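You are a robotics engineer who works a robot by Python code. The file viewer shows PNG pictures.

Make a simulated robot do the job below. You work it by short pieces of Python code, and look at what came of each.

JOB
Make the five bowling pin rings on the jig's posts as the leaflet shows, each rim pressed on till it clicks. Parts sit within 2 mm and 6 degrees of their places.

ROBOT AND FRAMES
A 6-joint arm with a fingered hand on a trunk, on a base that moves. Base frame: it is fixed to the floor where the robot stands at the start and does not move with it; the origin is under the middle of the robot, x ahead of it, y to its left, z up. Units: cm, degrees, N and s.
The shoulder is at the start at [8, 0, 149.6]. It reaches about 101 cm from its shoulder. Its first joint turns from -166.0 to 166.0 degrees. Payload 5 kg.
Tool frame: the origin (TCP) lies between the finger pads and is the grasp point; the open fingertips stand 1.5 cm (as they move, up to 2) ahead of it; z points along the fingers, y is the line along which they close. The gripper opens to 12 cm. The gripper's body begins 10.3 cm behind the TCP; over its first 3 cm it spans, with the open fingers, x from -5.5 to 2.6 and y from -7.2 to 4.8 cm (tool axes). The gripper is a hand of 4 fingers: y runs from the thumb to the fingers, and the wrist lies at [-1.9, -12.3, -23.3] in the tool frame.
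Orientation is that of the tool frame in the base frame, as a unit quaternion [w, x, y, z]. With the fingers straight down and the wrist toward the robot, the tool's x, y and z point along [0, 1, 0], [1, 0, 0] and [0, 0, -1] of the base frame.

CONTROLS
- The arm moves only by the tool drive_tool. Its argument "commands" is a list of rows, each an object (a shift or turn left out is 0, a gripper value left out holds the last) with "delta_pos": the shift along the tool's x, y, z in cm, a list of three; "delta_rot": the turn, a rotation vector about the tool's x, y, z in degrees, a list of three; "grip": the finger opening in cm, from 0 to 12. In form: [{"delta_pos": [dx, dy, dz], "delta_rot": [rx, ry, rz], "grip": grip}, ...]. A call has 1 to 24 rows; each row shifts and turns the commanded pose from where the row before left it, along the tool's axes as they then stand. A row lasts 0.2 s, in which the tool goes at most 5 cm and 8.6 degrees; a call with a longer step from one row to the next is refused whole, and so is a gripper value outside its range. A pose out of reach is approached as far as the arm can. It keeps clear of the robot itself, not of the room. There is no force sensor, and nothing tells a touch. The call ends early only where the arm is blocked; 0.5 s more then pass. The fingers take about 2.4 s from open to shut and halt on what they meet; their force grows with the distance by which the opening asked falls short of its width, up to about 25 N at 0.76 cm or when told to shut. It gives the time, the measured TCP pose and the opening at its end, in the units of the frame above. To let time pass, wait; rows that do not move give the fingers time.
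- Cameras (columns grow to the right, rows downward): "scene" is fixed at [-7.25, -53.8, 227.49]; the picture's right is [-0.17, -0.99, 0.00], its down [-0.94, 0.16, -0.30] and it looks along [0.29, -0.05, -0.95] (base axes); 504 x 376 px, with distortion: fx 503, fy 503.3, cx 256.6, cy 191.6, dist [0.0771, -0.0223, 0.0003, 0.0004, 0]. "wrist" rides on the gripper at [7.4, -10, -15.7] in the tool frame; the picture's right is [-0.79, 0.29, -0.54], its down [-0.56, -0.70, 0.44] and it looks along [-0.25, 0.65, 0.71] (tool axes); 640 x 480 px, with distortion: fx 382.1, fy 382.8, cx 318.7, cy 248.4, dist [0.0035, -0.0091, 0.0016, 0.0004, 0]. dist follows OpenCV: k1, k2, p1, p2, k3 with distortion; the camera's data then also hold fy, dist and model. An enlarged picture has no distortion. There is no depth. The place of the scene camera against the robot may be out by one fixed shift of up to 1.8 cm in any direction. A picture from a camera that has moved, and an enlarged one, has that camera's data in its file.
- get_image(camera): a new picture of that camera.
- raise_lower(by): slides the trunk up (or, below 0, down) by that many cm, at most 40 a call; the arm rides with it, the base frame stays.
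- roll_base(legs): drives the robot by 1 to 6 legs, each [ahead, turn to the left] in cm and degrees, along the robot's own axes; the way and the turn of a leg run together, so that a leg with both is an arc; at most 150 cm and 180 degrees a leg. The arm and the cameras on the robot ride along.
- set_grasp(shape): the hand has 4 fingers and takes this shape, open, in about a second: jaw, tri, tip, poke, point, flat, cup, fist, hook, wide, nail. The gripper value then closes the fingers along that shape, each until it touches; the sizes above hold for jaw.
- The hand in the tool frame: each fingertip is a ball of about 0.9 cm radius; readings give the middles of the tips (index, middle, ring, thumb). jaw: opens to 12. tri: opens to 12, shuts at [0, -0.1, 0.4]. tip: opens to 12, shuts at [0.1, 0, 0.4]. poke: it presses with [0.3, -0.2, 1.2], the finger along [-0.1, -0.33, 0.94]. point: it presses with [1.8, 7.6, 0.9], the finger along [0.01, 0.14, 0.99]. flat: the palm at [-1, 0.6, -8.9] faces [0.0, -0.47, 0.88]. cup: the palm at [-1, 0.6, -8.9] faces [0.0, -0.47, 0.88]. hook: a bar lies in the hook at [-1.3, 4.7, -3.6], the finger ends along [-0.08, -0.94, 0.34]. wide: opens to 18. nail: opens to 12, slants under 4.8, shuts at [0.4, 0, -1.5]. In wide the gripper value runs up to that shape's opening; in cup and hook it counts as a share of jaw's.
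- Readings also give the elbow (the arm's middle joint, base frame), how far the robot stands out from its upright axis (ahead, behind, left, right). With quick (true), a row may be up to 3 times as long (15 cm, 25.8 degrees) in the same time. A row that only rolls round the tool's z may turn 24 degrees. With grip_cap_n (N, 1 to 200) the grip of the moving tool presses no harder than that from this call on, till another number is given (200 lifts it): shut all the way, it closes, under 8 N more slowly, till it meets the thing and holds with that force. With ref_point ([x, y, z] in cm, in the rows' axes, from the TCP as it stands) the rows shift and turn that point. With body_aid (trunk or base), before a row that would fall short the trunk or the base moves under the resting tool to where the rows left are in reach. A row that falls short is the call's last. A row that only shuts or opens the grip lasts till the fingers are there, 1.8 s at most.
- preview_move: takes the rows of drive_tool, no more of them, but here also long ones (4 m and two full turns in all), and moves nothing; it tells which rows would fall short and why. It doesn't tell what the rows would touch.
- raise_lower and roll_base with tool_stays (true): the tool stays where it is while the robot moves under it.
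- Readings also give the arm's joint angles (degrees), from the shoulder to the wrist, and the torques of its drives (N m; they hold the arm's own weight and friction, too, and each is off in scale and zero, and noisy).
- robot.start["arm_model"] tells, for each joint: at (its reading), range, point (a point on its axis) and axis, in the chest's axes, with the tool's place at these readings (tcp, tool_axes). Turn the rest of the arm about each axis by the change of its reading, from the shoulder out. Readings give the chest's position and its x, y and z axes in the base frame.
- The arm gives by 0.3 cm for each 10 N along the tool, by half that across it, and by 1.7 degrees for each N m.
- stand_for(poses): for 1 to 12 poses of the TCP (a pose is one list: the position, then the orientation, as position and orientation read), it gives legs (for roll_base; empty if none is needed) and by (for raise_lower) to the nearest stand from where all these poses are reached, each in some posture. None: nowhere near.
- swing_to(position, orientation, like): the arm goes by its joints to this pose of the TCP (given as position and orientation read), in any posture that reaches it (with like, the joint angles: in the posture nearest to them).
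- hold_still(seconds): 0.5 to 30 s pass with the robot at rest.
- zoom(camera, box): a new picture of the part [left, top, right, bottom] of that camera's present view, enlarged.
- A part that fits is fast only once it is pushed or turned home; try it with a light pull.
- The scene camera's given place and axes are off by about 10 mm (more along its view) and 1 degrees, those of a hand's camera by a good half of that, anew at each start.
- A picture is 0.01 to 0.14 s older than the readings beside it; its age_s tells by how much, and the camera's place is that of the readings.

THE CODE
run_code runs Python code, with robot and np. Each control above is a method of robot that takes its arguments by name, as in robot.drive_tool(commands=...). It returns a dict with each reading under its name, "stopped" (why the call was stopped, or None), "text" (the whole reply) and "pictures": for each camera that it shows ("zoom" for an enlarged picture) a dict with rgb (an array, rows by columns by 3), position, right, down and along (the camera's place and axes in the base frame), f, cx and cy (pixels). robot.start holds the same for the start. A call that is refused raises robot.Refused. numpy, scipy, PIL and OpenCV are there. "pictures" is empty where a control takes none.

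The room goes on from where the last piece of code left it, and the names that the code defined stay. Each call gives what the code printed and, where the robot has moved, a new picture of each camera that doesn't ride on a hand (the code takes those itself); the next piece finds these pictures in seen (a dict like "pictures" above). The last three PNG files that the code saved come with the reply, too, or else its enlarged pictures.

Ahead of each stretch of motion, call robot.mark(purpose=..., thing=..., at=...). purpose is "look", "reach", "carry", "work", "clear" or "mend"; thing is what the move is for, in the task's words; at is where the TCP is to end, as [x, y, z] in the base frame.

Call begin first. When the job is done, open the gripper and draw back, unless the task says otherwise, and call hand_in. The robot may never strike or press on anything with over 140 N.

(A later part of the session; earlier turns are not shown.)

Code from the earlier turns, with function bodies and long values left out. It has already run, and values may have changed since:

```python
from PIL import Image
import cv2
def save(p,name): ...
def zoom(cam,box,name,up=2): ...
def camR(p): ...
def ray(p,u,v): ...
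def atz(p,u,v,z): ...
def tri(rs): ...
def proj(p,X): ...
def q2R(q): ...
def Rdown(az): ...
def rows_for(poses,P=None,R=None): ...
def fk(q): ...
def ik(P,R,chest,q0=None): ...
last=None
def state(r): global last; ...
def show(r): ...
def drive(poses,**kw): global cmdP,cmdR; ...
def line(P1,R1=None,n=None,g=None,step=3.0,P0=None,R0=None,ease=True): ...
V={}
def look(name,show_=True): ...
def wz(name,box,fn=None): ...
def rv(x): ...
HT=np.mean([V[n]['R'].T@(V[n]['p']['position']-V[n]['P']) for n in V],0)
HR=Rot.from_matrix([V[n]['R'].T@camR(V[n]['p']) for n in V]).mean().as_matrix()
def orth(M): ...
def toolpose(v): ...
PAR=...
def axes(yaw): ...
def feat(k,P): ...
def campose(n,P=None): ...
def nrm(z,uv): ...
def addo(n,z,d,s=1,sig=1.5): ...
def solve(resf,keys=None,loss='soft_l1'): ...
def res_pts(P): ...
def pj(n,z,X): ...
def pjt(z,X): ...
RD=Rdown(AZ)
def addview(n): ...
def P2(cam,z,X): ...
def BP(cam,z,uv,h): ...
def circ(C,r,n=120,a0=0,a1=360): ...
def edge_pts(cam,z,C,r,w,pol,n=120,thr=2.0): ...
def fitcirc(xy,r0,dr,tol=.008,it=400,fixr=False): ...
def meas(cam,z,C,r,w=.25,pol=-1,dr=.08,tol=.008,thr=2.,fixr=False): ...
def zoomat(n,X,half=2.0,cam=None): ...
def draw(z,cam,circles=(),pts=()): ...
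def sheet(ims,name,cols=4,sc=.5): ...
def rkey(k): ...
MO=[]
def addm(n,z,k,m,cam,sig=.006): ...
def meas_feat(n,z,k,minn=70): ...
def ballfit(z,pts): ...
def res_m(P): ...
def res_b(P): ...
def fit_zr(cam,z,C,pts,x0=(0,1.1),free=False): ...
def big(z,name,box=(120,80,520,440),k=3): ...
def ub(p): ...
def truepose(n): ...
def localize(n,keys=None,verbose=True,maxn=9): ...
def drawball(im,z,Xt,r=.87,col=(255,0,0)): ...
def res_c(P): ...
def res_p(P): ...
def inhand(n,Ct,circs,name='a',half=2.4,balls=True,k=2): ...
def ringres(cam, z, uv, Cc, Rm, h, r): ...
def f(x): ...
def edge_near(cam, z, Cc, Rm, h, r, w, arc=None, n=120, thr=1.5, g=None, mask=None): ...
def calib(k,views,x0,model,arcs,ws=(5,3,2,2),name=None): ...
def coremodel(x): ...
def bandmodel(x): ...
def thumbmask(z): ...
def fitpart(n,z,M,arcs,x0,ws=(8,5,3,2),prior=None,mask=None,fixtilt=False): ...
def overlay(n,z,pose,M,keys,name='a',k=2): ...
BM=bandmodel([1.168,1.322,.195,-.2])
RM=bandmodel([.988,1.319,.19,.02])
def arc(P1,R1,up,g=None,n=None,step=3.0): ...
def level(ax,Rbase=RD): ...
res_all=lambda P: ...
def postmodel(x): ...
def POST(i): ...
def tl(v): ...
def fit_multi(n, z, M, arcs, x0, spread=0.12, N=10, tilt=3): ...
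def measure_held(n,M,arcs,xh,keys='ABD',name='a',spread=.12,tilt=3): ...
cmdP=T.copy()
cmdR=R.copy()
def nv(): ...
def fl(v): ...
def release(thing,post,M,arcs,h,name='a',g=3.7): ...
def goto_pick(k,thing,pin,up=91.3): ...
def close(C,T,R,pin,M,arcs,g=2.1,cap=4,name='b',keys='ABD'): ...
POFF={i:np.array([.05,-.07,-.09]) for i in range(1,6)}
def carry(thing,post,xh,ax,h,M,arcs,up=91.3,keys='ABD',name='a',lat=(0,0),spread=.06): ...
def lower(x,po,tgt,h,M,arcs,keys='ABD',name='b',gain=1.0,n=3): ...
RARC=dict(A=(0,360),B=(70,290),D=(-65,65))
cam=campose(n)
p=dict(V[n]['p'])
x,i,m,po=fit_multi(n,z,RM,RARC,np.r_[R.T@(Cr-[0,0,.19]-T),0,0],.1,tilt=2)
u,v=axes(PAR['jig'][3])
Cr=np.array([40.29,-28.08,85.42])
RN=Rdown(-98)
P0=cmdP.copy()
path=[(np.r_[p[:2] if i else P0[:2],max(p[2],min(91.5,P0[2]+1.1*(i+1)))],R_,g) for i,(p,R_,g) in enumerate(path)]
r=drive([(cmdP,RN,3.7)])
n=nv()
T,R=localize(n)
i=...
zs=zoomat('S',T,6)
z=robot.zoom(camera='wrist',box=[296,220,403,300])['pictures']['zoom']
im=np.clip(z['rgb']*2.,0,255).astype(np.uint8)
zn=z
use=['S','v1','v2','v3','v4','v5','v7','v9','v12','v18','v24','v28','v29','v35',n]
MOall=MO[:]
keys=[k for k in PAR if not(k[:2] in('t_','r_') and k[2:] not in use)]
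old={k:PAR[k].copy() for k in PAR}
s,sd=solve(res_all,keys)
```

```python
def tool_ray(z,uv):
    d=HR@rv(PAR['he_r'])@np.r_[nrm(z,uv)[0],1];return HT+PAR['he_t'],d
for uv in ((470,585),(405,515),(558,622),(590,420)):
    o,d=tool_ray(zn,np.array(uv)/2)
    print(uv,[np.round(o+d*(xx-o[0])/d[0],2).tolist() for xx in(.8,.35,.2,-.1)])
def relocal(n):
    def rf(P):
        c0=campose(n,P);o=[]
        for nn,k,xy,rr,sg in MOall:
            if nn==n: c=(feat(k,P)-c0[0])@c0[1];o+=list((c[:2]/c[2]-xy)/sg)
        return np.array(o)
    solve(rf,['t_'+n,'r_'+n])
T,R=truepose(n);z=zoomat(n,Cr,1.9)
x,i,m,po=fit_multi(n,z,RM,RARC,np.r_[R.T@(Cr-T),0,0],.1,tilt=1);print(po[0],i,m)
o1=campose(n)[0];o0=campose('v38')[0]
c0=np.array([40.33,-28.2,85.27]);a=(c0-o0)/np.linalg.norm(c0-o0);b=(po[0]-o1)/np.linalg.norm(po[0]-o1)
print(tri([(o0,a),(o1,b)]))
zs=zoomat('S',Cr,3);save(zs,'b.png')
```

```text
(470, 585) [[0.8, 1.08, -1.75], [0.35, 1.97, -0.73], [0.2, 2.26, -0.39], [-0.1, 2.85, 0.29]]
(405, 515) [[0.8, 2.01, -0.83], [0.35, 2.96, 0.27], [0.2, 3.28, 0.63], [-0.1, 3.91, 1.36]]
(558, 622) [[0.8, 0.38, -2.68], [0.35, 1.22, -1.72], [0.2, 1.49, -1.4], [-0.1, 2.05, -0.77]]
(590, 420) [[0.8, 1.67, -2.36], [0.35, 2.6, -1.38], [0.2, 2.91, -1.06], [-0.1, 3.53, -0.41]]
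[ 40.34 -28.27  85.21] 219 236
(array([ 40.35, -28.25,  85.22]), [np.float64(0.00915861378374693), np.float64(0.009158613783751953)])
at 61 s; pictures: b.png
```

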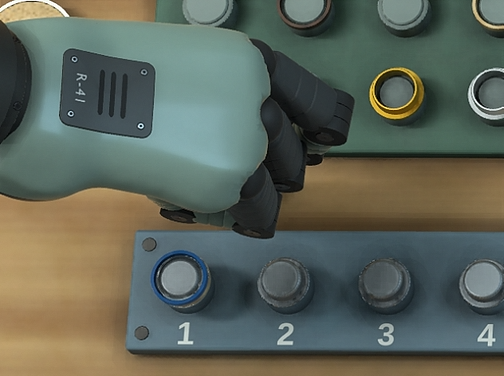

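```python
for uv in ((793,850),(880,930),(930,580),(940,670),(1060,487)):
    o,d=tool_ray(zn,np.array(uv)/2)
    print(uv,[np.round(o+d*(xx-o[0])/d[0],2).tolist() for xx in(0,-.3,-.6)])
Cr=np.array([40.35,-28.25,85.22])
Tn=np.array([0,0,0.]);NP=np.array([.33,-.08,-.75])
Tn=Cr-RN@NP
for i in(1,2,3): print(i,RN.T@(POST(i)+[0,0,.66]-Tn))
print([ (k,RN.T@(feat(k,PAR)+[0,0,.6]-Tn)) for k in((3,0),(3,1),(3,2))])
zs=zoomat('S',T+R@np.array([-2,2,-4]),4.5);cam=campose('S')
im=draw(zs,cam,[(T+R@np.array(t),.9,(255,0,0)) for t in last['fingertips']]);Image.fromarray(cv2.resize(np.clip(im*1.5,0,255).astype(np.uint8),None,fx=2,fy=2,interpolation=cv2.INTER_CUBIC)).save('b.png')
```

```text
(793, 850) [[0.0, -0.61, -3.51], [-0.3, -0.17, -2.99], [-0.6, 0.28, -2.46]]
(880, 930) [[0.0, -1.3, -4.24], [-0.3, -0.89, -3.75], [-0.6, -0.47, -3.25]]
(930, 580) [[0.0, 0.48, -3.97], [-0.3, 0.97, -3.47], [-0.6, 1.47, -2.97]]
(940, 670) [[-0.0, -0.09, -4.2], [-0.3, 0.38, -3.71], [-0.6, 0.85, -3.21]]
(1060, 487) [[0.0, 0.54, -4.7], [-0.3, 1.04, -4.23], [-0.6, 1.54, -3.75]]
1 [-5.01 -2.79 -3.83]
2 [-5.12  2.01 -3.83]
3 [-5.24  6.81 -3.83]
[((3, 0), array([ 4.58, -2.56, -3.56])), ((3, 1), array([ 4.47,  2.23, -3.56])), ((3, 2), array([ 4.36,  7.03, -3.56]))]
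at 61 s; pictures: b.png
```

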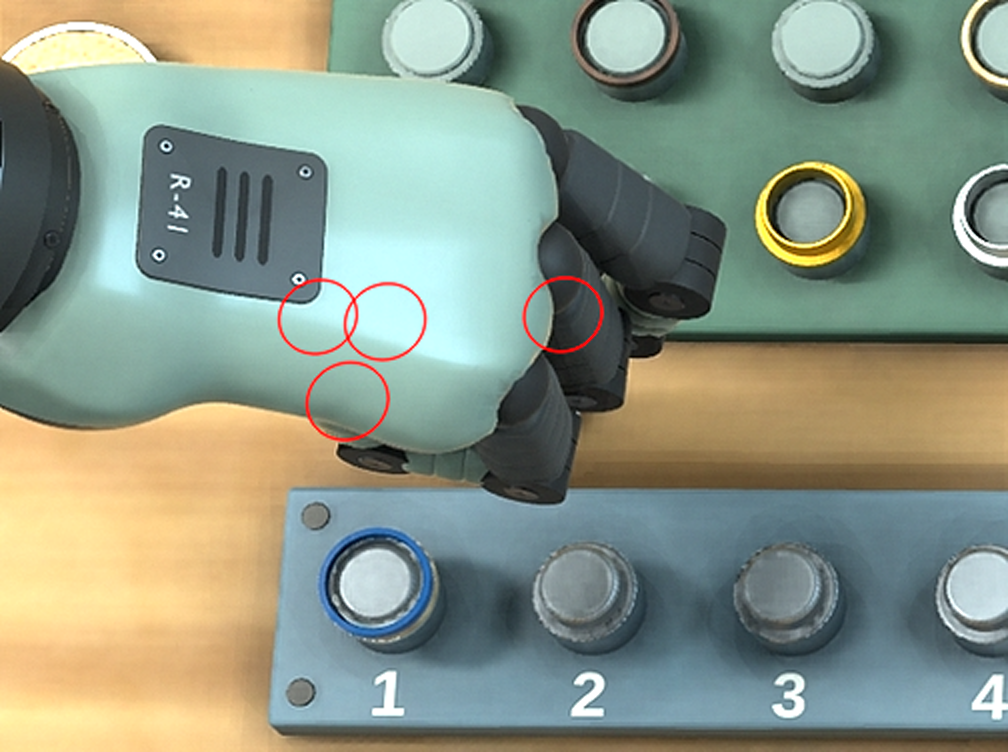

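```python
MO[:]=MOall
RN=Rdown(-92)
T,R=truepose(n)
d=Cr+[0,0,.7]-RN@NP-T
r=drive(line(cmdP+d,RN,n=5));show(r)
n=nv();look(n);T,R=localize(n);print('rim in tool',R.T@(Cr-T))
z=zoomat(n,Cr,3.2);Image.fromarray(cv2.resize(np.clip(z['rgb']*1.6,0,255).astype(np.uint8),None,fx=1.5,fy=1.5,interpolation=cv2.INTER_CUBIC)).save('a.png')
zs=zoomat('S',T+R@np.array([-2,2,-4]),4.5);Image.fromarray(cv2.resize(np.clip(zs['rgb']*1.3,0,255).astype(np.uint8),None,fx=2,fy=2,interpolation=cv2.INTER_CUBIC)).save('b.png')
```

```text
t 62.3 pos [40.13, -28.24, 85.2] err [ 0.    0.01 -0.05] roterr [-0.   -0.23  0.18] w 3.75 stop None
  tips [[0.39, 2.76, -1.51], [-1.02, -0.35, -5.6], [-3.25, -0.81, -6.49], [0.31, -2.93, -1.57]] tq [-0.44, 12.22, -0.18, 9.05, -1.09, 0.79, 0.14]
v40 11 feats rms 0.51 true-cmd [ 0.01 -0.06 -0.1 ] rot vs RD [ 0.2  -0.16 42.23] true-read [ 0.01 -0.08 -0.05]
rim in tool [ 0.2  -0.07 -0.07]
at 62 s; pictures: scene, v40.png, a.png, b.png
```

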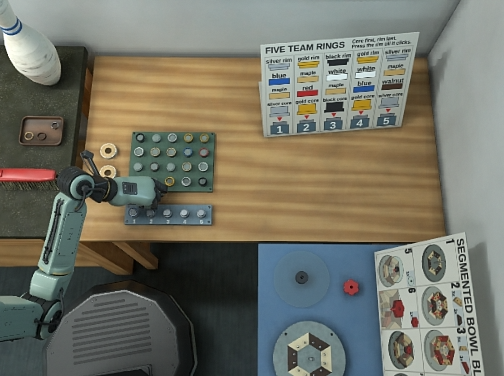

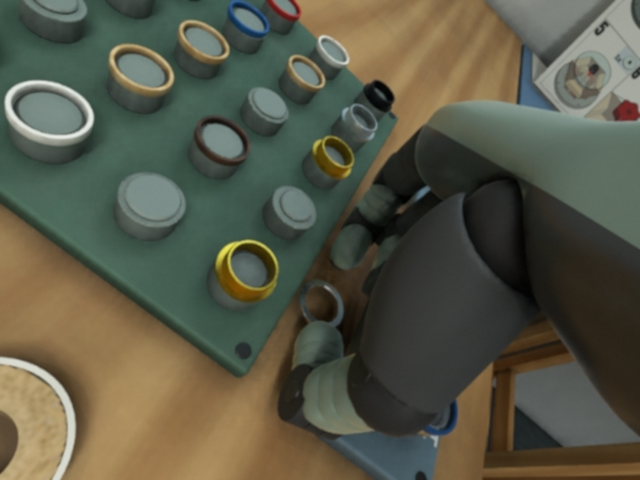

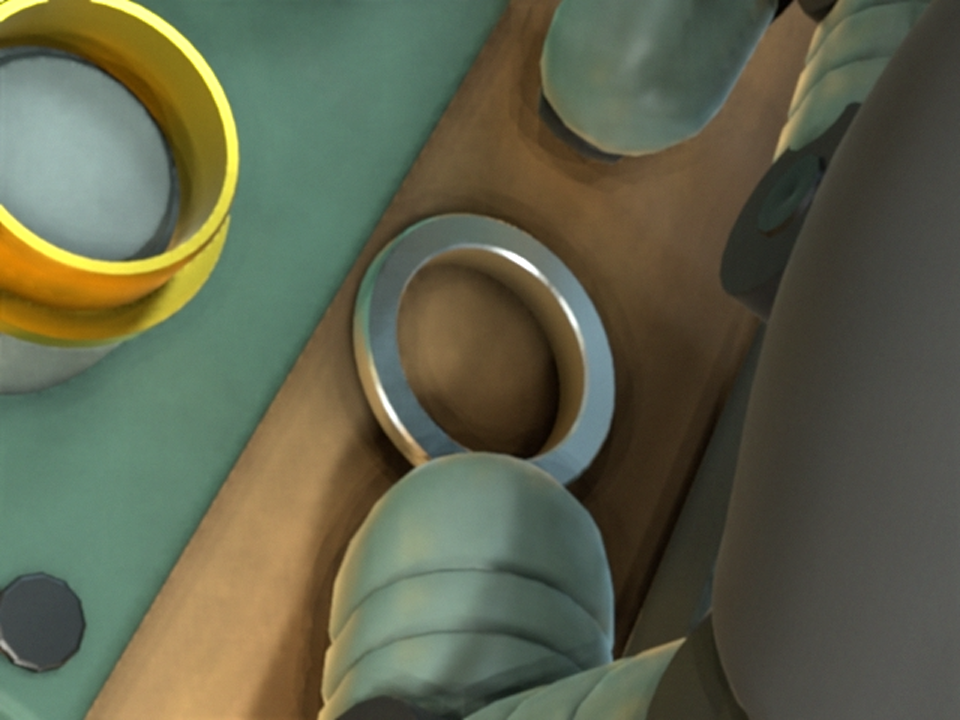

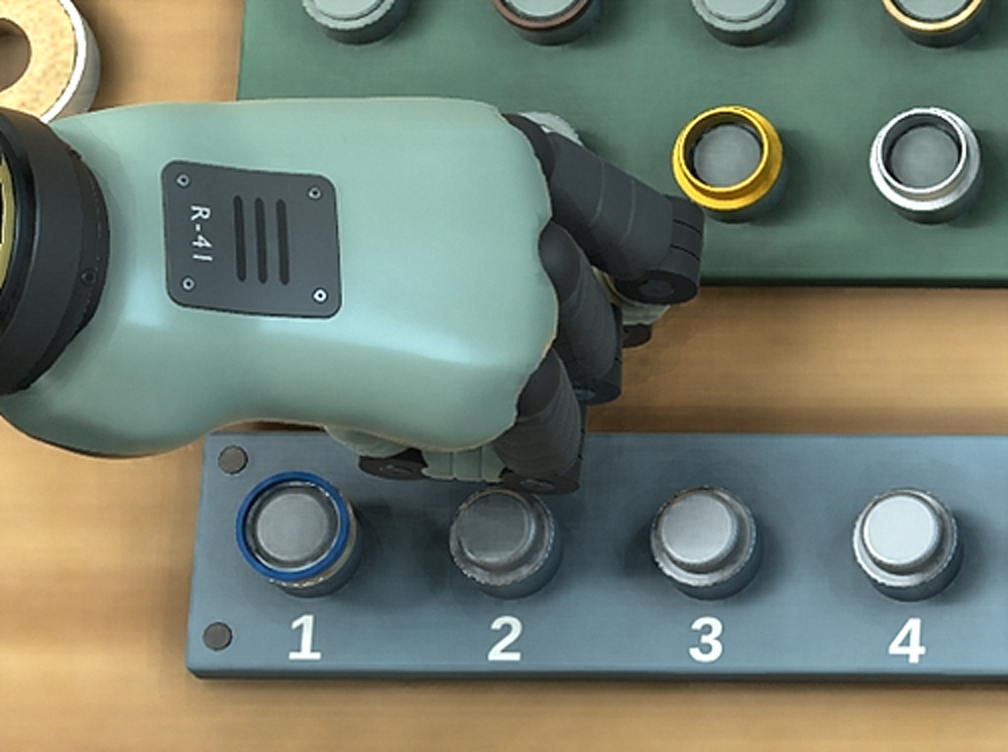

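```python
d=Cr-R@np.array([.33,-.08,-.78])-T;print(d)
r=drive(line(cmdP+d,n=2));show(r)
n=nv();look(n,False);T,R=localize(n);print('rim in tool',R.T@(Cr-T))
z=zoomat(n,Cr,3.2);Image.fromarray(cv2.resize(np.clip(z['rgb']*1.6,0,255).astype(np.uint8),None,fx=1.5,fy=1.5,interpolation=cv2.INTER_CUBIC)).save('a.png')
```

```text
[-0.13  0.   -0.71]
t 63.0 pos [40.02, -28.23, 84.53] err [ 0.02  0.02 -0.01] roterr [-0.12 -0.23  0.18] w 3.75 stop None
  tips [[0.39, 2.76, -1.51], [-1.02, -0.35, -5.6], [-3.24, -0.79, -6.58], [0.31, -2.93, -1.57]] tq [0.21, 11.12, 0.4, 7.23, -1.03, 0.07, -0.03]
v41 10 feats rms 0.52 true-cmd [-0.02 -0.02  0.03] rot vs RD [ 0.05 -0.2  42.16] true-read [-0.04 -0.05  0.04]
rim in tool [ 0.36 -0.04 -0.65]
at 63 s; pictures: scene, a.png
```

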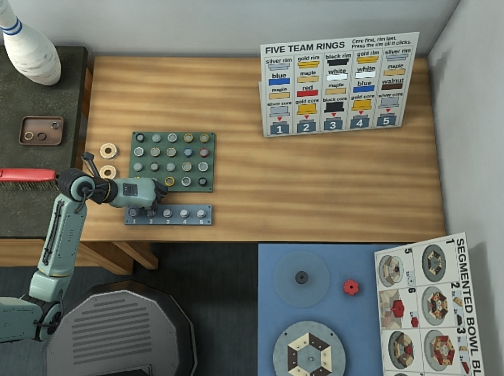

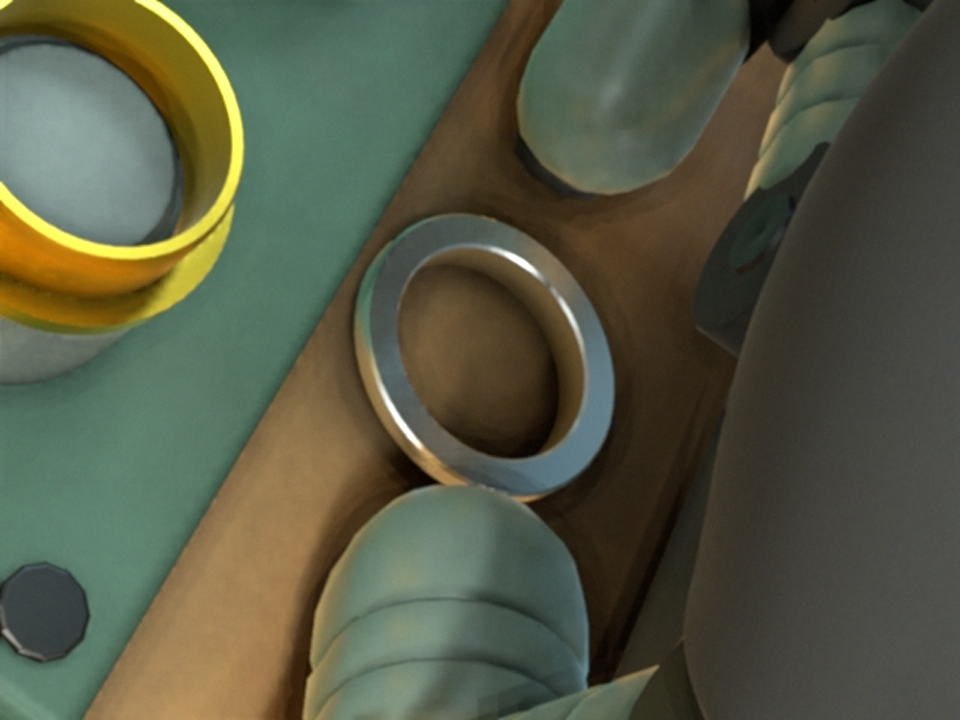

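```python
r=drive([(cmdP,cmdR,0.0)],grip_cap_n=5);show(r)
n=nv();look(n,False);T,R=localize(n);print('rim in tool',R.T@(Cr-T))
z=zoomat(n,Cr,2.2);V[n]['zh']=z
x,i,m,po=fit_multi(n,z,RM,RARC,np.r_[R.T@(Cr-T),0,0],.15,tilt=4);print(x,i,m,po[0]-Cr)
overlay(n,z,po,RM,'AD',k=2)
```

```text
t 64.7 pos [39.97, -28.25, 84.52] err [-0.03  0.   -0.02] roterr [-0.12 -0.34 -0.17] w 1.73 stop None
  tips [[0.44, 1.76, -1.37], [-1.05, -0.44, -6.32], [-3.3, -0.79, -7.08], [0.3, -2.02, -1.59]] tq [-0.4, 10.18, 1.01, 8.03, -0.66, 0.22, 0.1]
v42 10 feats rms 0.55 true-cmd [-0.06 -0.05  0.01] rot vs RD [-0.05 -0.24 41.9 ] true-read [-0.03 -0.05  0.03]
rim in tool [ 0.41 -0.06 -0.67]
[ 0.4  -0.33 -0.7  -0.09  0.35] 161 165 [-0.    0.27  0.03]
at 65 s; pictures: scene, a.png
```

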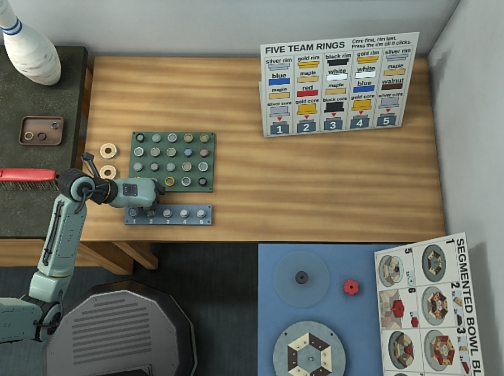

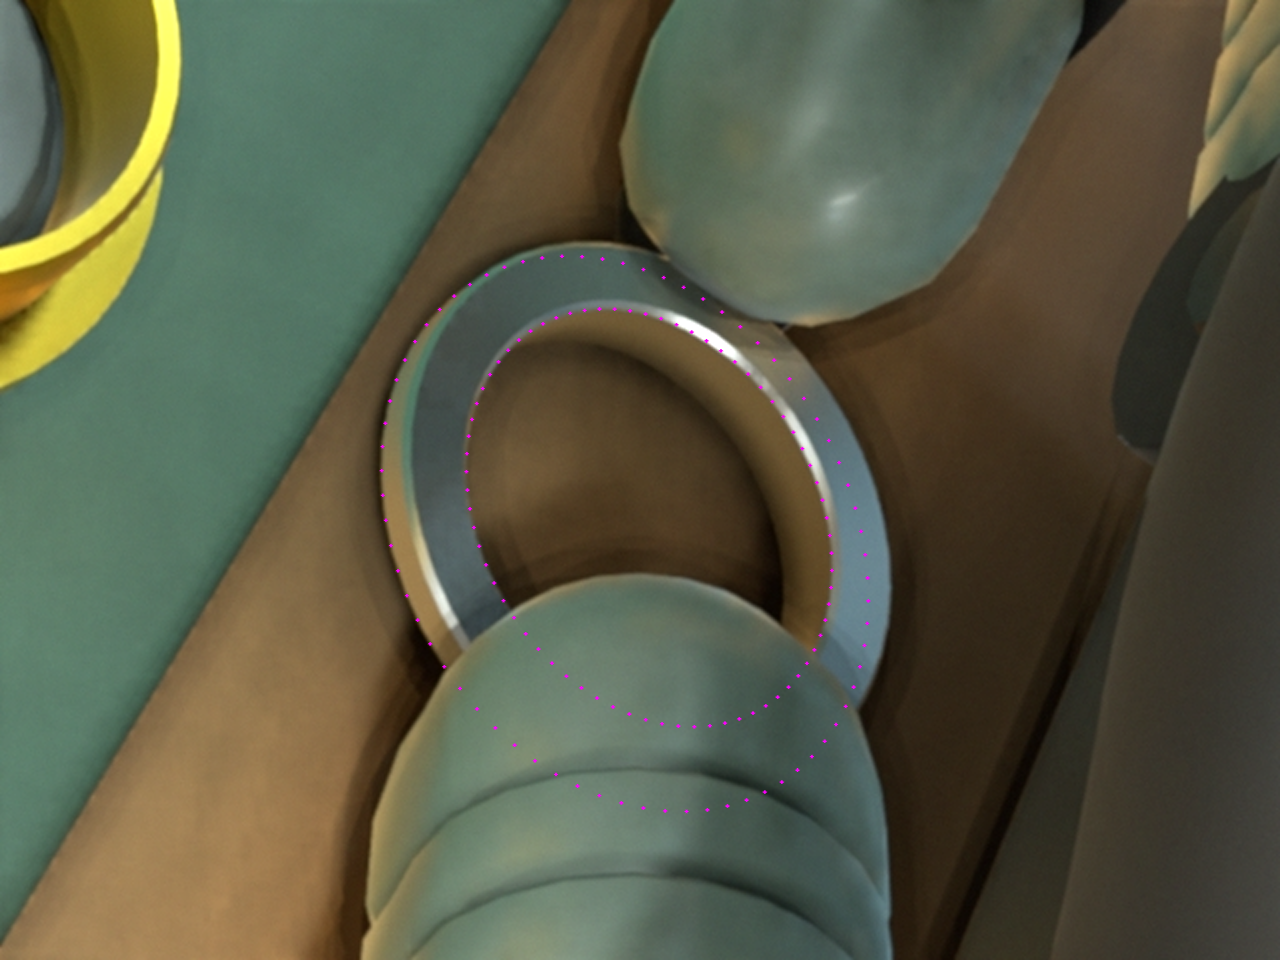

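```python
xh=x
r=drive(line(cmdP+[0,0,.8],n=2));show(r)
x,i,m,po,T,R=measure_held(nv(),RM,RARC,xh,keys='AD',spread=.12,tilt=4);print(x,i,m,po[0]-Cr)
```

```text
t 65.6 pos [39.97, -28.21, 85.16] err [-0.03  0.04 -0.18] roterr [-0.12 -0.23  0.06] w 1.8 stop None
  tips [[0.52, 1.74, -1.52], [-1.04, -0.42, -6.34], [-3.25, -0.63, -7.3], [0.3, -2.02, -1.59]] tq [-0.1, 12.63, 0.81, 7.85, -1.09, 0.78, 0.1]
[ 0.4  -0.33 -0.73 -0.8  -0.81] 162 170 [-0.02  0.29  0.66]
at 66 s; pictures: scene, a.png
```

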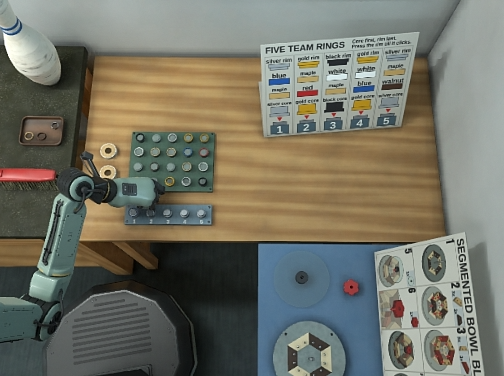

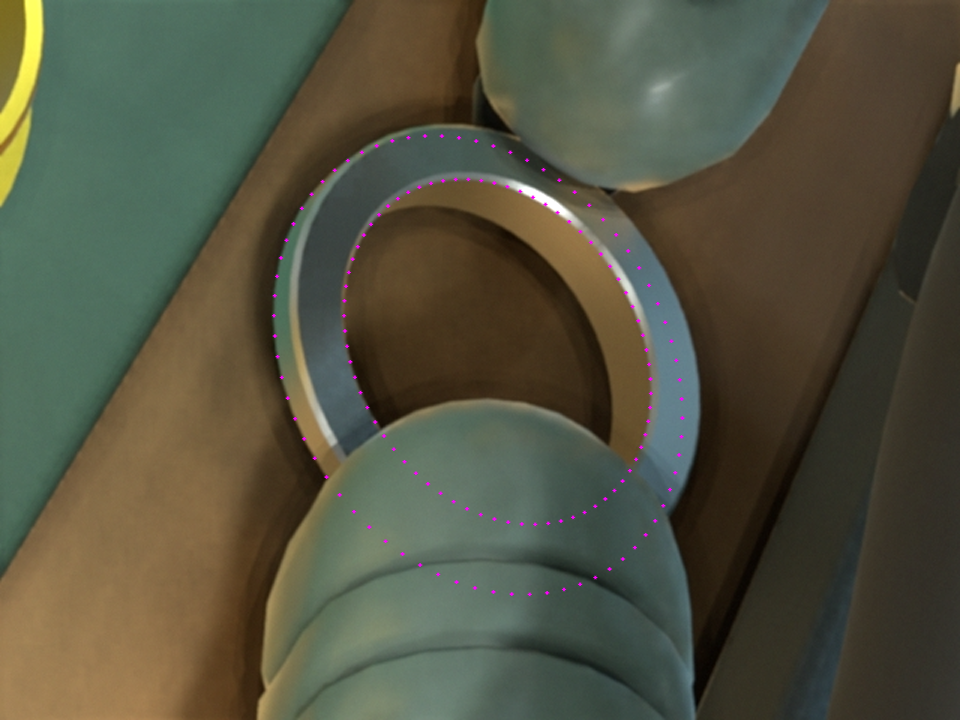

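```python
xh=x;ax=R.T@po[1][:,2];R1=level(ax)
tgt=POST(1)+RD@np.array([-.04,.015,0])
robot.mark(purpose='carry',thing='silver rim',at=fl(tgt+[0,0,1.1]-R1@xh[:3]))
P0=cmdP.copy();P1=tgt+[0,0,1.55]-R1@xh[:3]-POFF[1]
up=[(P0+[0,0,.9*i],cmdR,None) for i in range(1,5)]
Pm=up[-1][0];mid=line(np.r_[P1[:2],Pm[2]+.4],R1,n=9,P0=Pm)
mid=[(p+[0,0,.5*np.sin(np.pi*min(1,(i+1)/9))],R_,g) for i,(p,R_,g) in enumerate(mid)]
path=up+mid+[(P1+[0,0,.25],R1,None),(P1,R1,None)]
print(np.array([p[0] for p in path]))
r=drive(path);show(r)
x,i,m,po,T,R=measure_held(nv(),RM,RARC,np.r_[xh[:3],0,0],keys='AD',spread=.06,tilt=2);print(x,i,m,tl(po[0]-tgt),T-cmdP)
```

```text
[[ 40.   -28.25  86.24]
 [ 40.   -28.25  87.14]
 [ 40.   -28.25  88.04]
 [ 40.   -28.25  88.94]
 [ 39.73 -28.09  89.13]
 [ 39.27 -27.8   89.32]
 [ 38.67 -27.44  89.49]
 [ 38.   -27.02  89.6 ]
 [ 37.29 -26.58  89.66]
 [ 36.62 -26.17  89.66]
 [ 36.02 -25.8   89.6 ]
 [ 35.56 -25.51  89.49]
 [ 35.29 -25.35  89.34]
 [ 35.29 -25.35  88.77]
 [ 35.29 -25.35  88.52]]
t 69.0 pos [35.46, -25.33, 88.37] err [ 0.17  0.02 -0.15] roterr [ 0.07 -0.4   0.38] w 1.81 stop None
  tips [[0.4, 1.73, -1.39], [-1.04, -0.42, -6.34], [-3.25, -0.63, -7.3], [0.3, -2.02, -1.59]] tq [-0.55, 7.89, 1.42, 9.27, -0.15, 1.28, 0.0]
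[ 0.37 -0.34 -0.72 -0.63 -0.89] 151 161 [-0.014, 0.051, -1.528] [ 0.08 -0.05 -0.07]
at 69 s; pictures: scene, a.png
```

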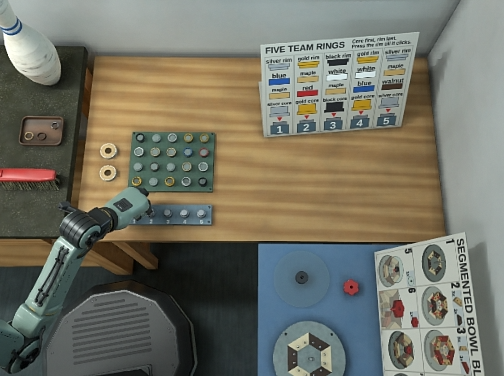

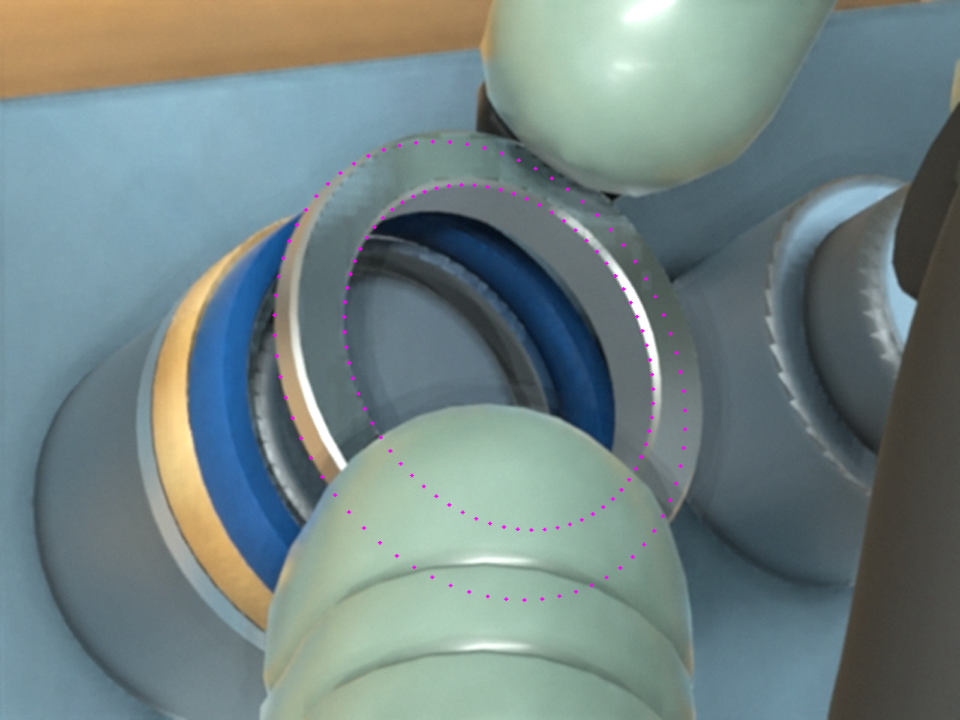

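```python
x,po=lower(x,po,tgt,1.13,RM,RARC,keys='AD',n=2);print(last['fingertips'])
```

```text
lowered: in tool [ 0.38 -0.35 -0.74 -0.7  -0.37] 162 166 rel target [0.062, -0.05, -1.167] w 1.81 tq [0.43, 7.88, 0.6, 8.7, -0.06, 1.22, 0.0]
[[0.4, 1.73, -1.39], [-1.04, -0.42, -6.34], [-3.25, -0.63, -7.3], [0.3, -2.02, -1.59]]
at 70 s; pictures: scene, b.png
```

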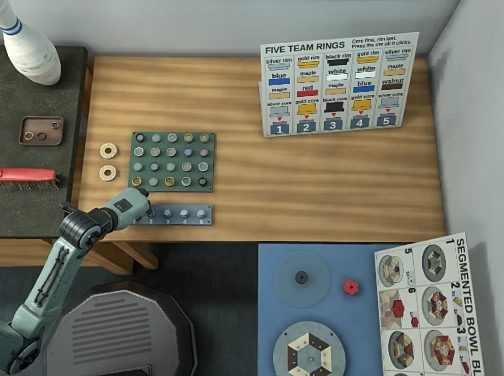

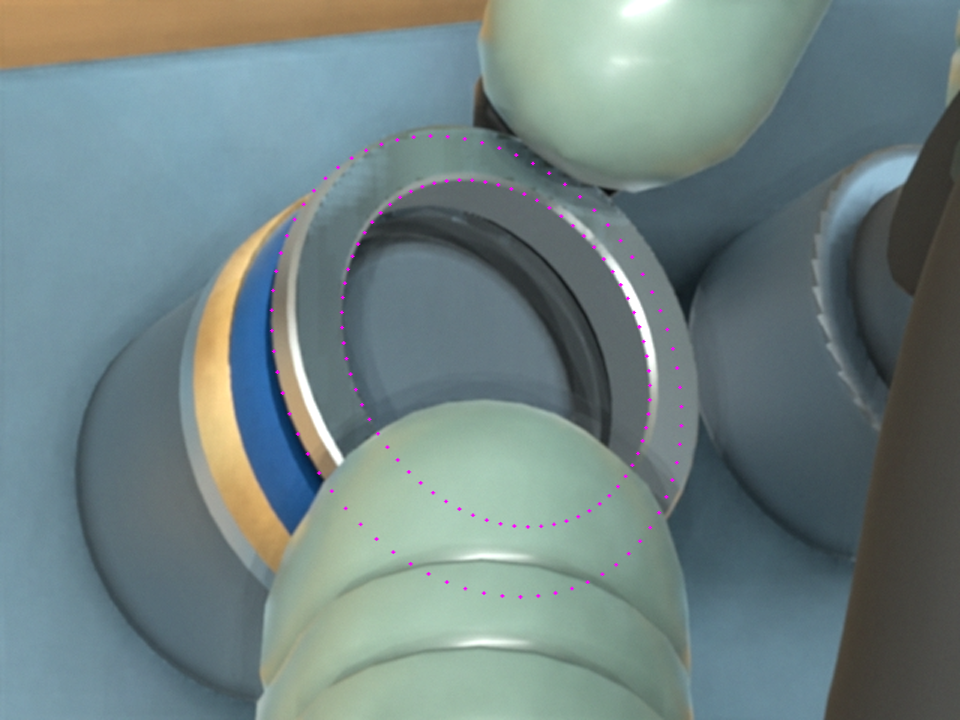

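```python
x,po=lower(x,po,tgt,1.05,RM,RARC,keys='AD',n=2);print(last['fingertips'],'rel post',tl(po[0]-POST(1)))
n=list(V)[-1];T,R=truepose(n)
xb,i,m,pb=fitpart(n,V[n]['zh'],BM,dict(D=(-60,50)),np.r_[R.T@(POST(1)+[0,0,.805]-T),0,0],ws=(6,3,2),prior=(np.r_[R.T@(POST(1)+[0,0,.805]-T),0,0],np.array([.2,.2,.002,.05,.05])));print('band rel post',tl(pb[0]-POST(1)),i,m)
```

```text
lowered: in tool [ 0.38 -0.35 -0.74 -1.18 -0.16] 162 167 rel target [-0.022, 0.051, -1.11] w 1.84 tq [-0.33, 7.36, 0.47, 8.66, -0.23, 1.13, 0.04]
[[0.4, 1.73, -1.39], [-1.04, -0.42, -6.34], [-3.25, -0.63, -7.3], [0.3, -2.02, -1.59]] rel post [-0.062, 0.066, -1.11]
band rel post [-0.033, 0.012, -0.805] 29 29
at 70 s; pictures: scene, b.png
```

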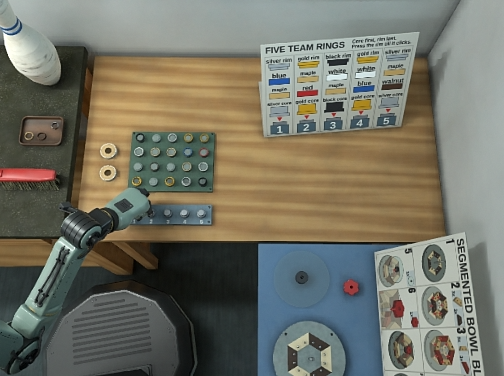

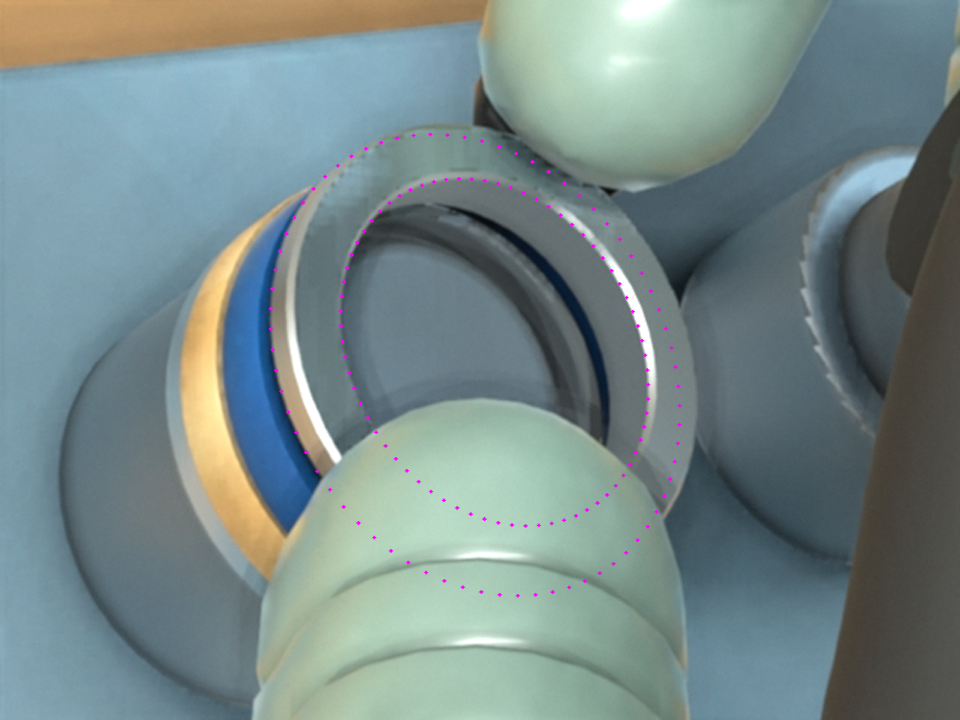

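```python
d=(POST(1)+RD@np.array([-.02,0,0])-po[0])*[1,1,0]*.8
r=drive([(cmdP+d+[0,0,-.03],cmdR,None)])
def stack(post,name='a',half=1.9,k=2,hr=1.0,doprint=True):
    n=nv();look(n,False);T,R=localize(n,verbose=False)
    z=zoomat(n,POST(post)+[0,0,.7],half);V[n]['zh']=z
    x,i,m,po=fit_multi(n,z,RM,RARC,np.r_[R.T@(POST(post)+[0,0,hr]-T),0,0],.07,tilt=2)
    print(n,'rim in tool',x,i,m,'rel post',tl(po[0]-POST(post)))
    im=overlay(n,z,po,RM,'AD',name=None,k=k)
    for uv in (P2(campose(n),z,circ(POST(post),1.32,72))+.5)*k-.5: cv2.circle(im,(int(uv[0]*16),int(uv[1]*16)),20,(255,255,0),-1,cv2.LINE_AA,4)
    Image.fromarray(im).save(name+'.png');return po,T,R
r=drive([(cmdP,cmdR,3.2)]);show(r)
po,T,R=stack(1,hr=1.05)
```

```text
t 72.1 pos [35.34, -25.38, 87.92] err [ 0.09 -0.06 -0.06] roterr [ 0.07 -0.4   0.38] w 3.3 stop None
  tips [[0.28, 2.52, -1.46], [-1.12, -0.54, -5.62], [-3.3, -0.69, -6.6], [0.31, -2.67, -1.61]] tq [0.04, 7.97, 1.07, 9.25, -0.08, 1.04, 0.11]
v47 rim in tool [ 0.4  -0.39 -0.85 -0.11  0.1 ] 192 202 rel post [-0.068, 0.006, -1.127]
at 72 s; pictures: scene, a.png
```

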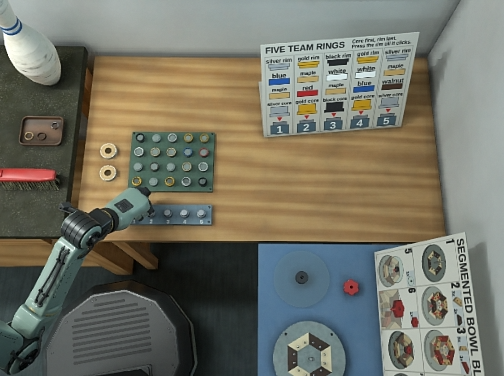

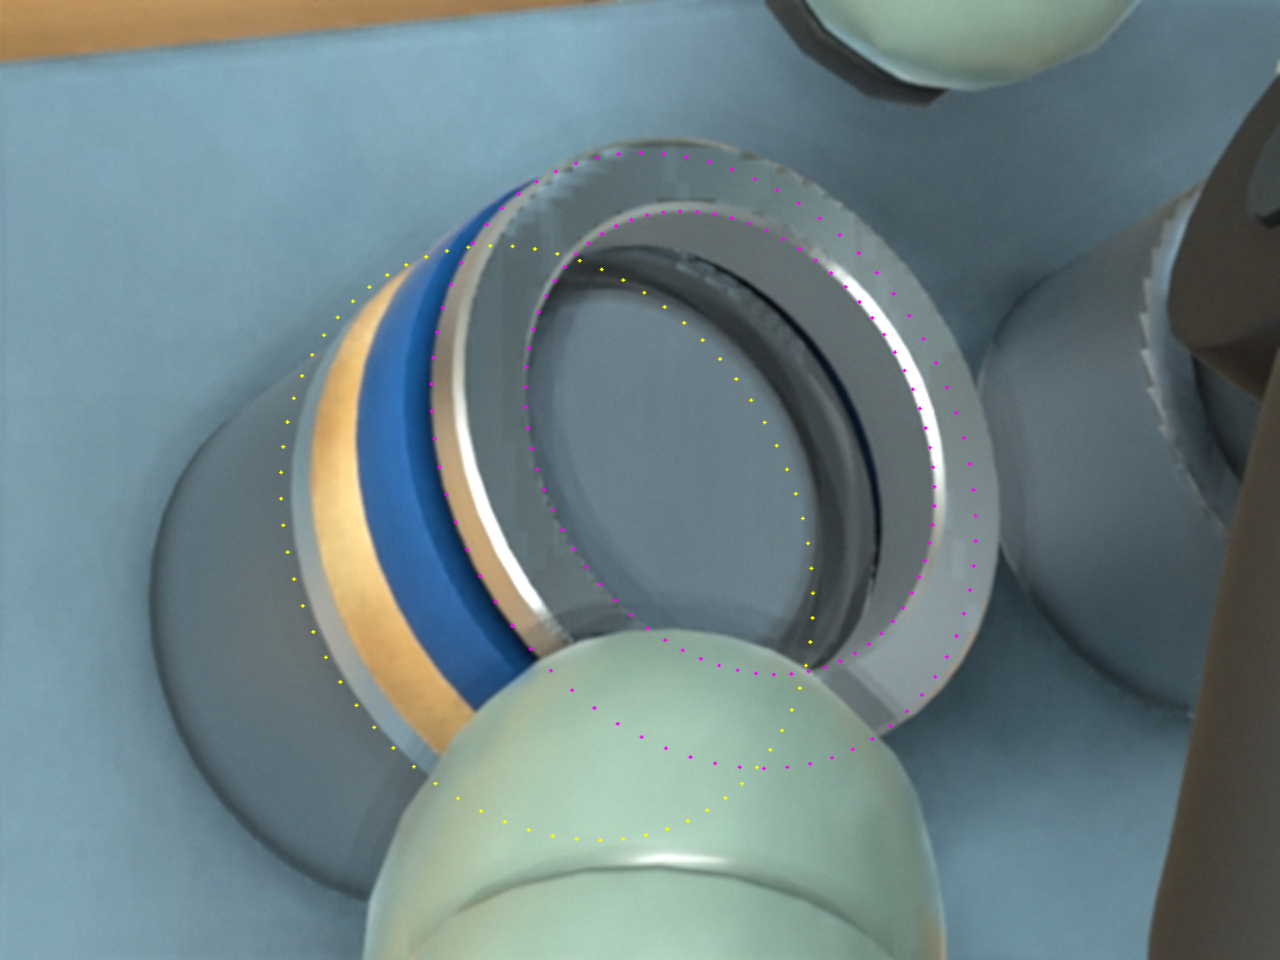

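```python
rimc=po[0].copy()
PP=np.array([.38,-.1,-.47])      # underside of the closed tips
top=POST(1)+RD@np.array([-.04,0,0])+[0,0,1.127+.19]
robot.mark(purpose='work',thing='silver rim',at=fl(top-RD@PP-[0,0,.1]))
off=T-cmdP
Pc=top-RD@PP-off
r=drive([(np.r_[cmdP[:2],Pc[2]+.35],RD,3.2),(Pc+[0,0,.35],RD,2.0),(Pc+[0,0,.35],RD,0.4)],grip_cap_n=10);show(r)
n=nv();look(n,False);T,R=localize(n);print('rim top in tool',R.T@(top-T))
z=zoomat(n,top,2.4);Image.fromarray(cv2.resize(np.clip(z['rgb']*1.5,0,255).astype(np.uint8),None,fx=1.5,fy=1.5,interpolation=cv2.INTER_CUBIC)).save('a.png')
```

```text
t 74.3 pos [35.15, -25.13, 88.91] err [ 0.05 -0.06  0.01] roterr [ 0.12 -0.32 -0.13] w 0.41 stop None
  tips [[0.46, 1.1, -1.52], [-1.12, -0.54, -5.62], [-3.3, -0.69, -6.6], [0.3, -1.16, -1.7]] tq [-1.09, 8.26, 0.56, 9.1, -0.15, 1.17, 0.06]
v48 13 feats rms 0.25 true-cmd [ 0.08 -0.05  0.01] rot vs RD [ 0.14 -0.26 -0.05] true-read [ 0.02  0.01 -0.  ]
rim top in tool [ 0.36 -0.05 -0.05]
at 74 s; pictures: scene, a.png
```

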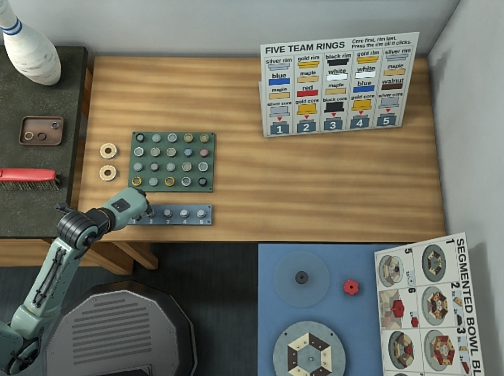

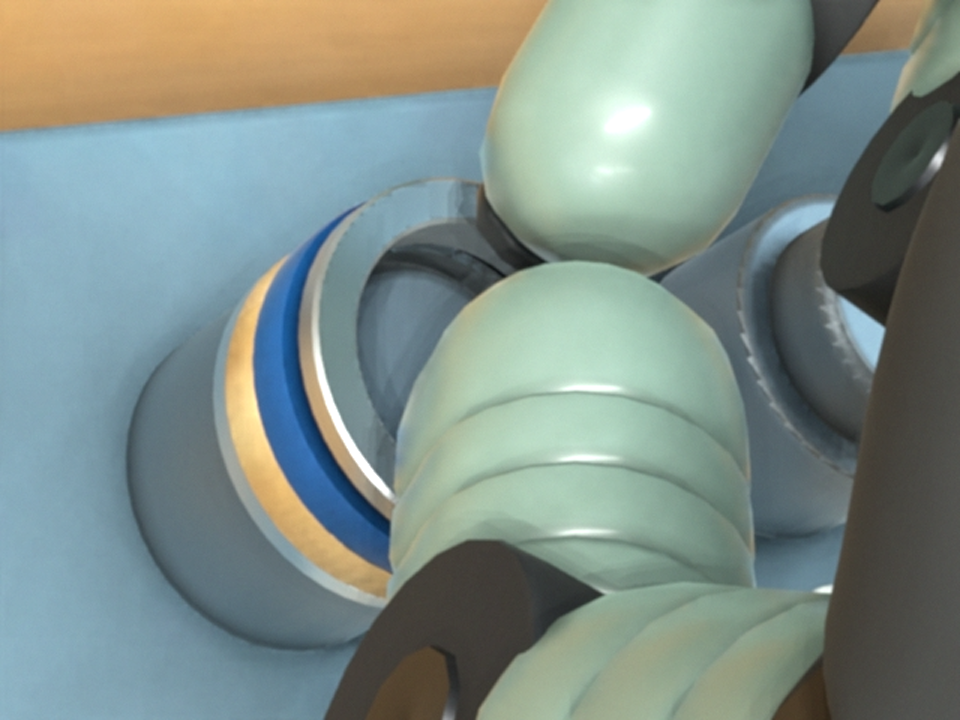

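```python
tq0=np.array(last['joint torques']);Z0=cmdP[2]
def force(r,tq0):
    q=np.array(r['joint angles']);J=[]
    for i in range(7):
        e=np.zeros(7);e[i]=.01;J.append((fk(q+e)[0][:3,3]-fk(q)[0][:3,3])/np.radians(.01)/100)
    J=np.array(J);w=np.array([.5,.5,0,.5,2,2,1]);dt=np.array(r['joint torques'])-tq0
    return -np.linalg.lstsq(J*w[:,None],dt*w,rcond=None)[0]
def pressview(post,name='a'):
    n=nv();look(n,False);T,R=localize(n,verbose=False)
    z=zoomat(n,POST(post)+[0,0,.7],1.9);V[n]['zh']=z
    x0=np.r_[R.T@(POST(post)+RD@np.array([-.03,0,0])+[0,0,1.05]-T),0,0]
    im=cv2.resize(np.clip(z['rgb']*1.5,0,255).astype(np.uint8),None,fx=2,fy=2,interpolation=cv2.INTER_CUBIC);Image.fromarray(im).save(name+'.png')
    print('true-cmd',T-cmdP,'seat top in tool',R.T@(POST(post)+[0,0,1.19]-T));return T,R
r=drive([(cmdP+[0,0,-d],RD,None) for d in(.35,.6,.8,1.0,1.0)]);show(r);print('F',force(r,tq0))
T,R=pressview(1)
```

```text
t 75.8 pos [35.27, -25.13, 88.21] err [ 0.17 -0.06  0.31] roterr [-0.28 -0.23  0.12] w 0.46 stop None
  tips [[0.46, 1.1, -1.52], [-1.18, -0.53, -5.6], [-3.3, -0.69, -6.6], [0.3, -1.16, -1.7]] tq [-0.4, 5.54, 0.81, 6.08, -0.01, 0.4, 0.05]
F [-0.52 -0.01  7.13]
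true-cmd [0.1  0.   0.27] seat top in tool [ 0.34 -0.02 -0.67]
at 76 s; pictures: scene, a.png
```

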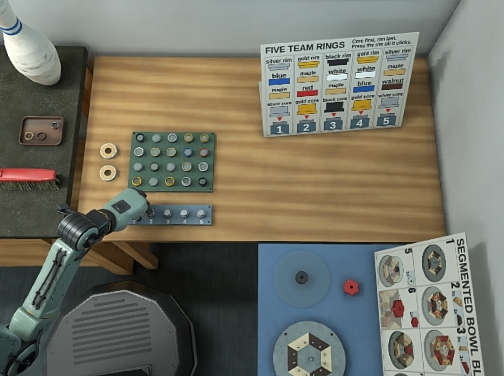

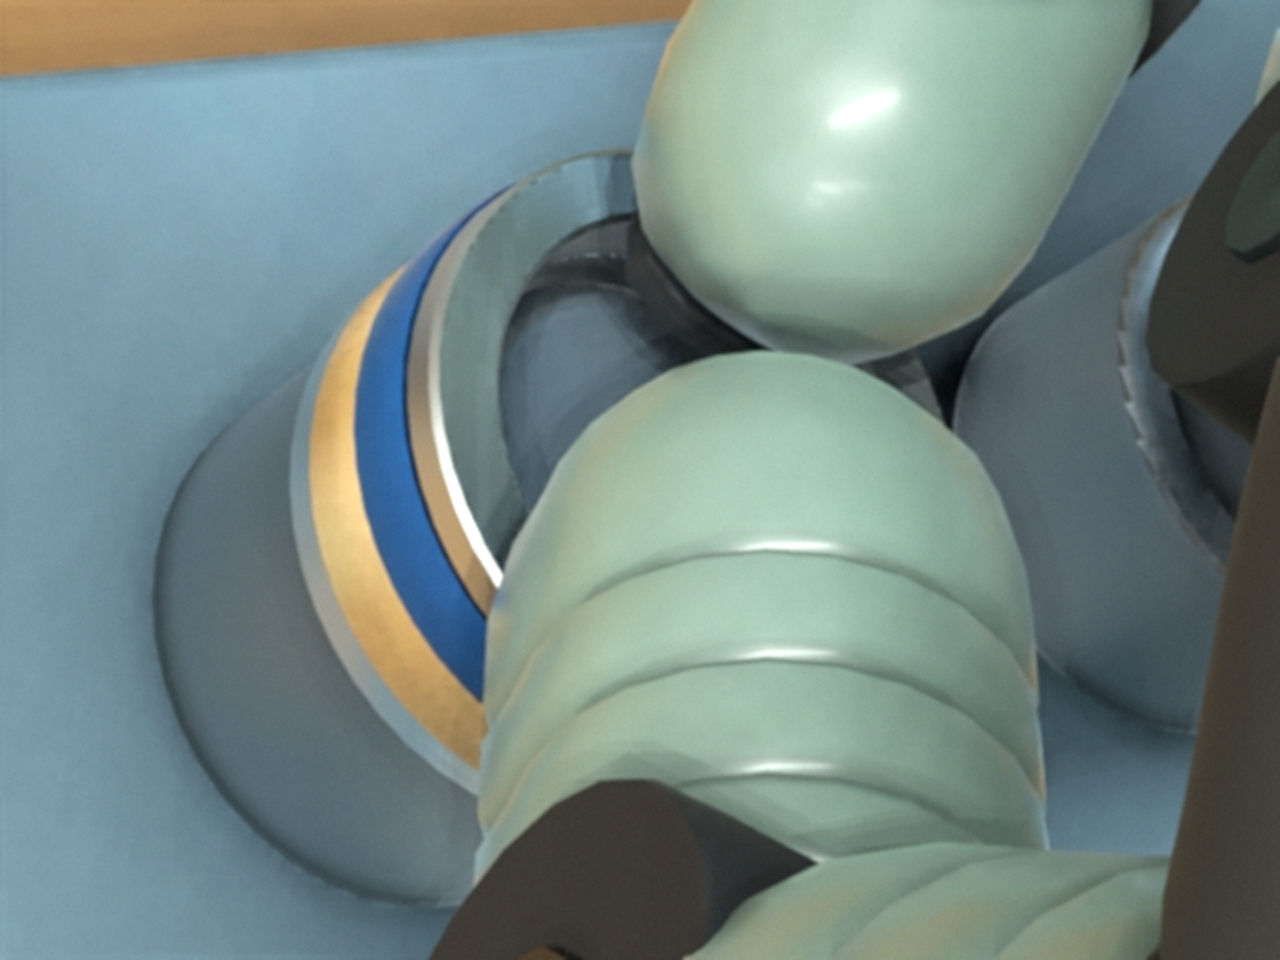

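```python
r=drive([(cmdP+[0,0,-.3],RD,None),(cmdP+[0,0,-.3],RD,None)]);print('F',force(r,tq0),np.array(r['position'])-cmdP)
Pu=np.r_[cmdP[:2],Z0-.1]
r=drive([(Pu-[0,0,.5],RD,None),(Pu,RD,None),(Pu,RD,3.3)]);show(r)
po,T,R=stack(1,hr=1.0)
```

```text
F [-0.74  0.58 13.21] [ 0.18 -0.07  0.6 ]
t 78.0 pos [35.19, -25.07, 88.71] err [ 0.09  0.   -0.09] roterr [-0.03 -0.25  0.01] w 3.35 stop None
  tips [[0.35, 2.57, -1.5], [-1.25, -0.46, -5.49], [-3.3, -0.69, -6.6], [0.33, -2.6, -1.71]] tq [-0.04, 7.55, 0.56, 9.59, -0.07, 1.18, 0.0]
v50 rim in tool [ 0.33 -0.06  0.06 -0.09  0.27] 185 189 rel post [0.01, 0.008, -1.022]
at 78 s; pictures: scene, a.png
```

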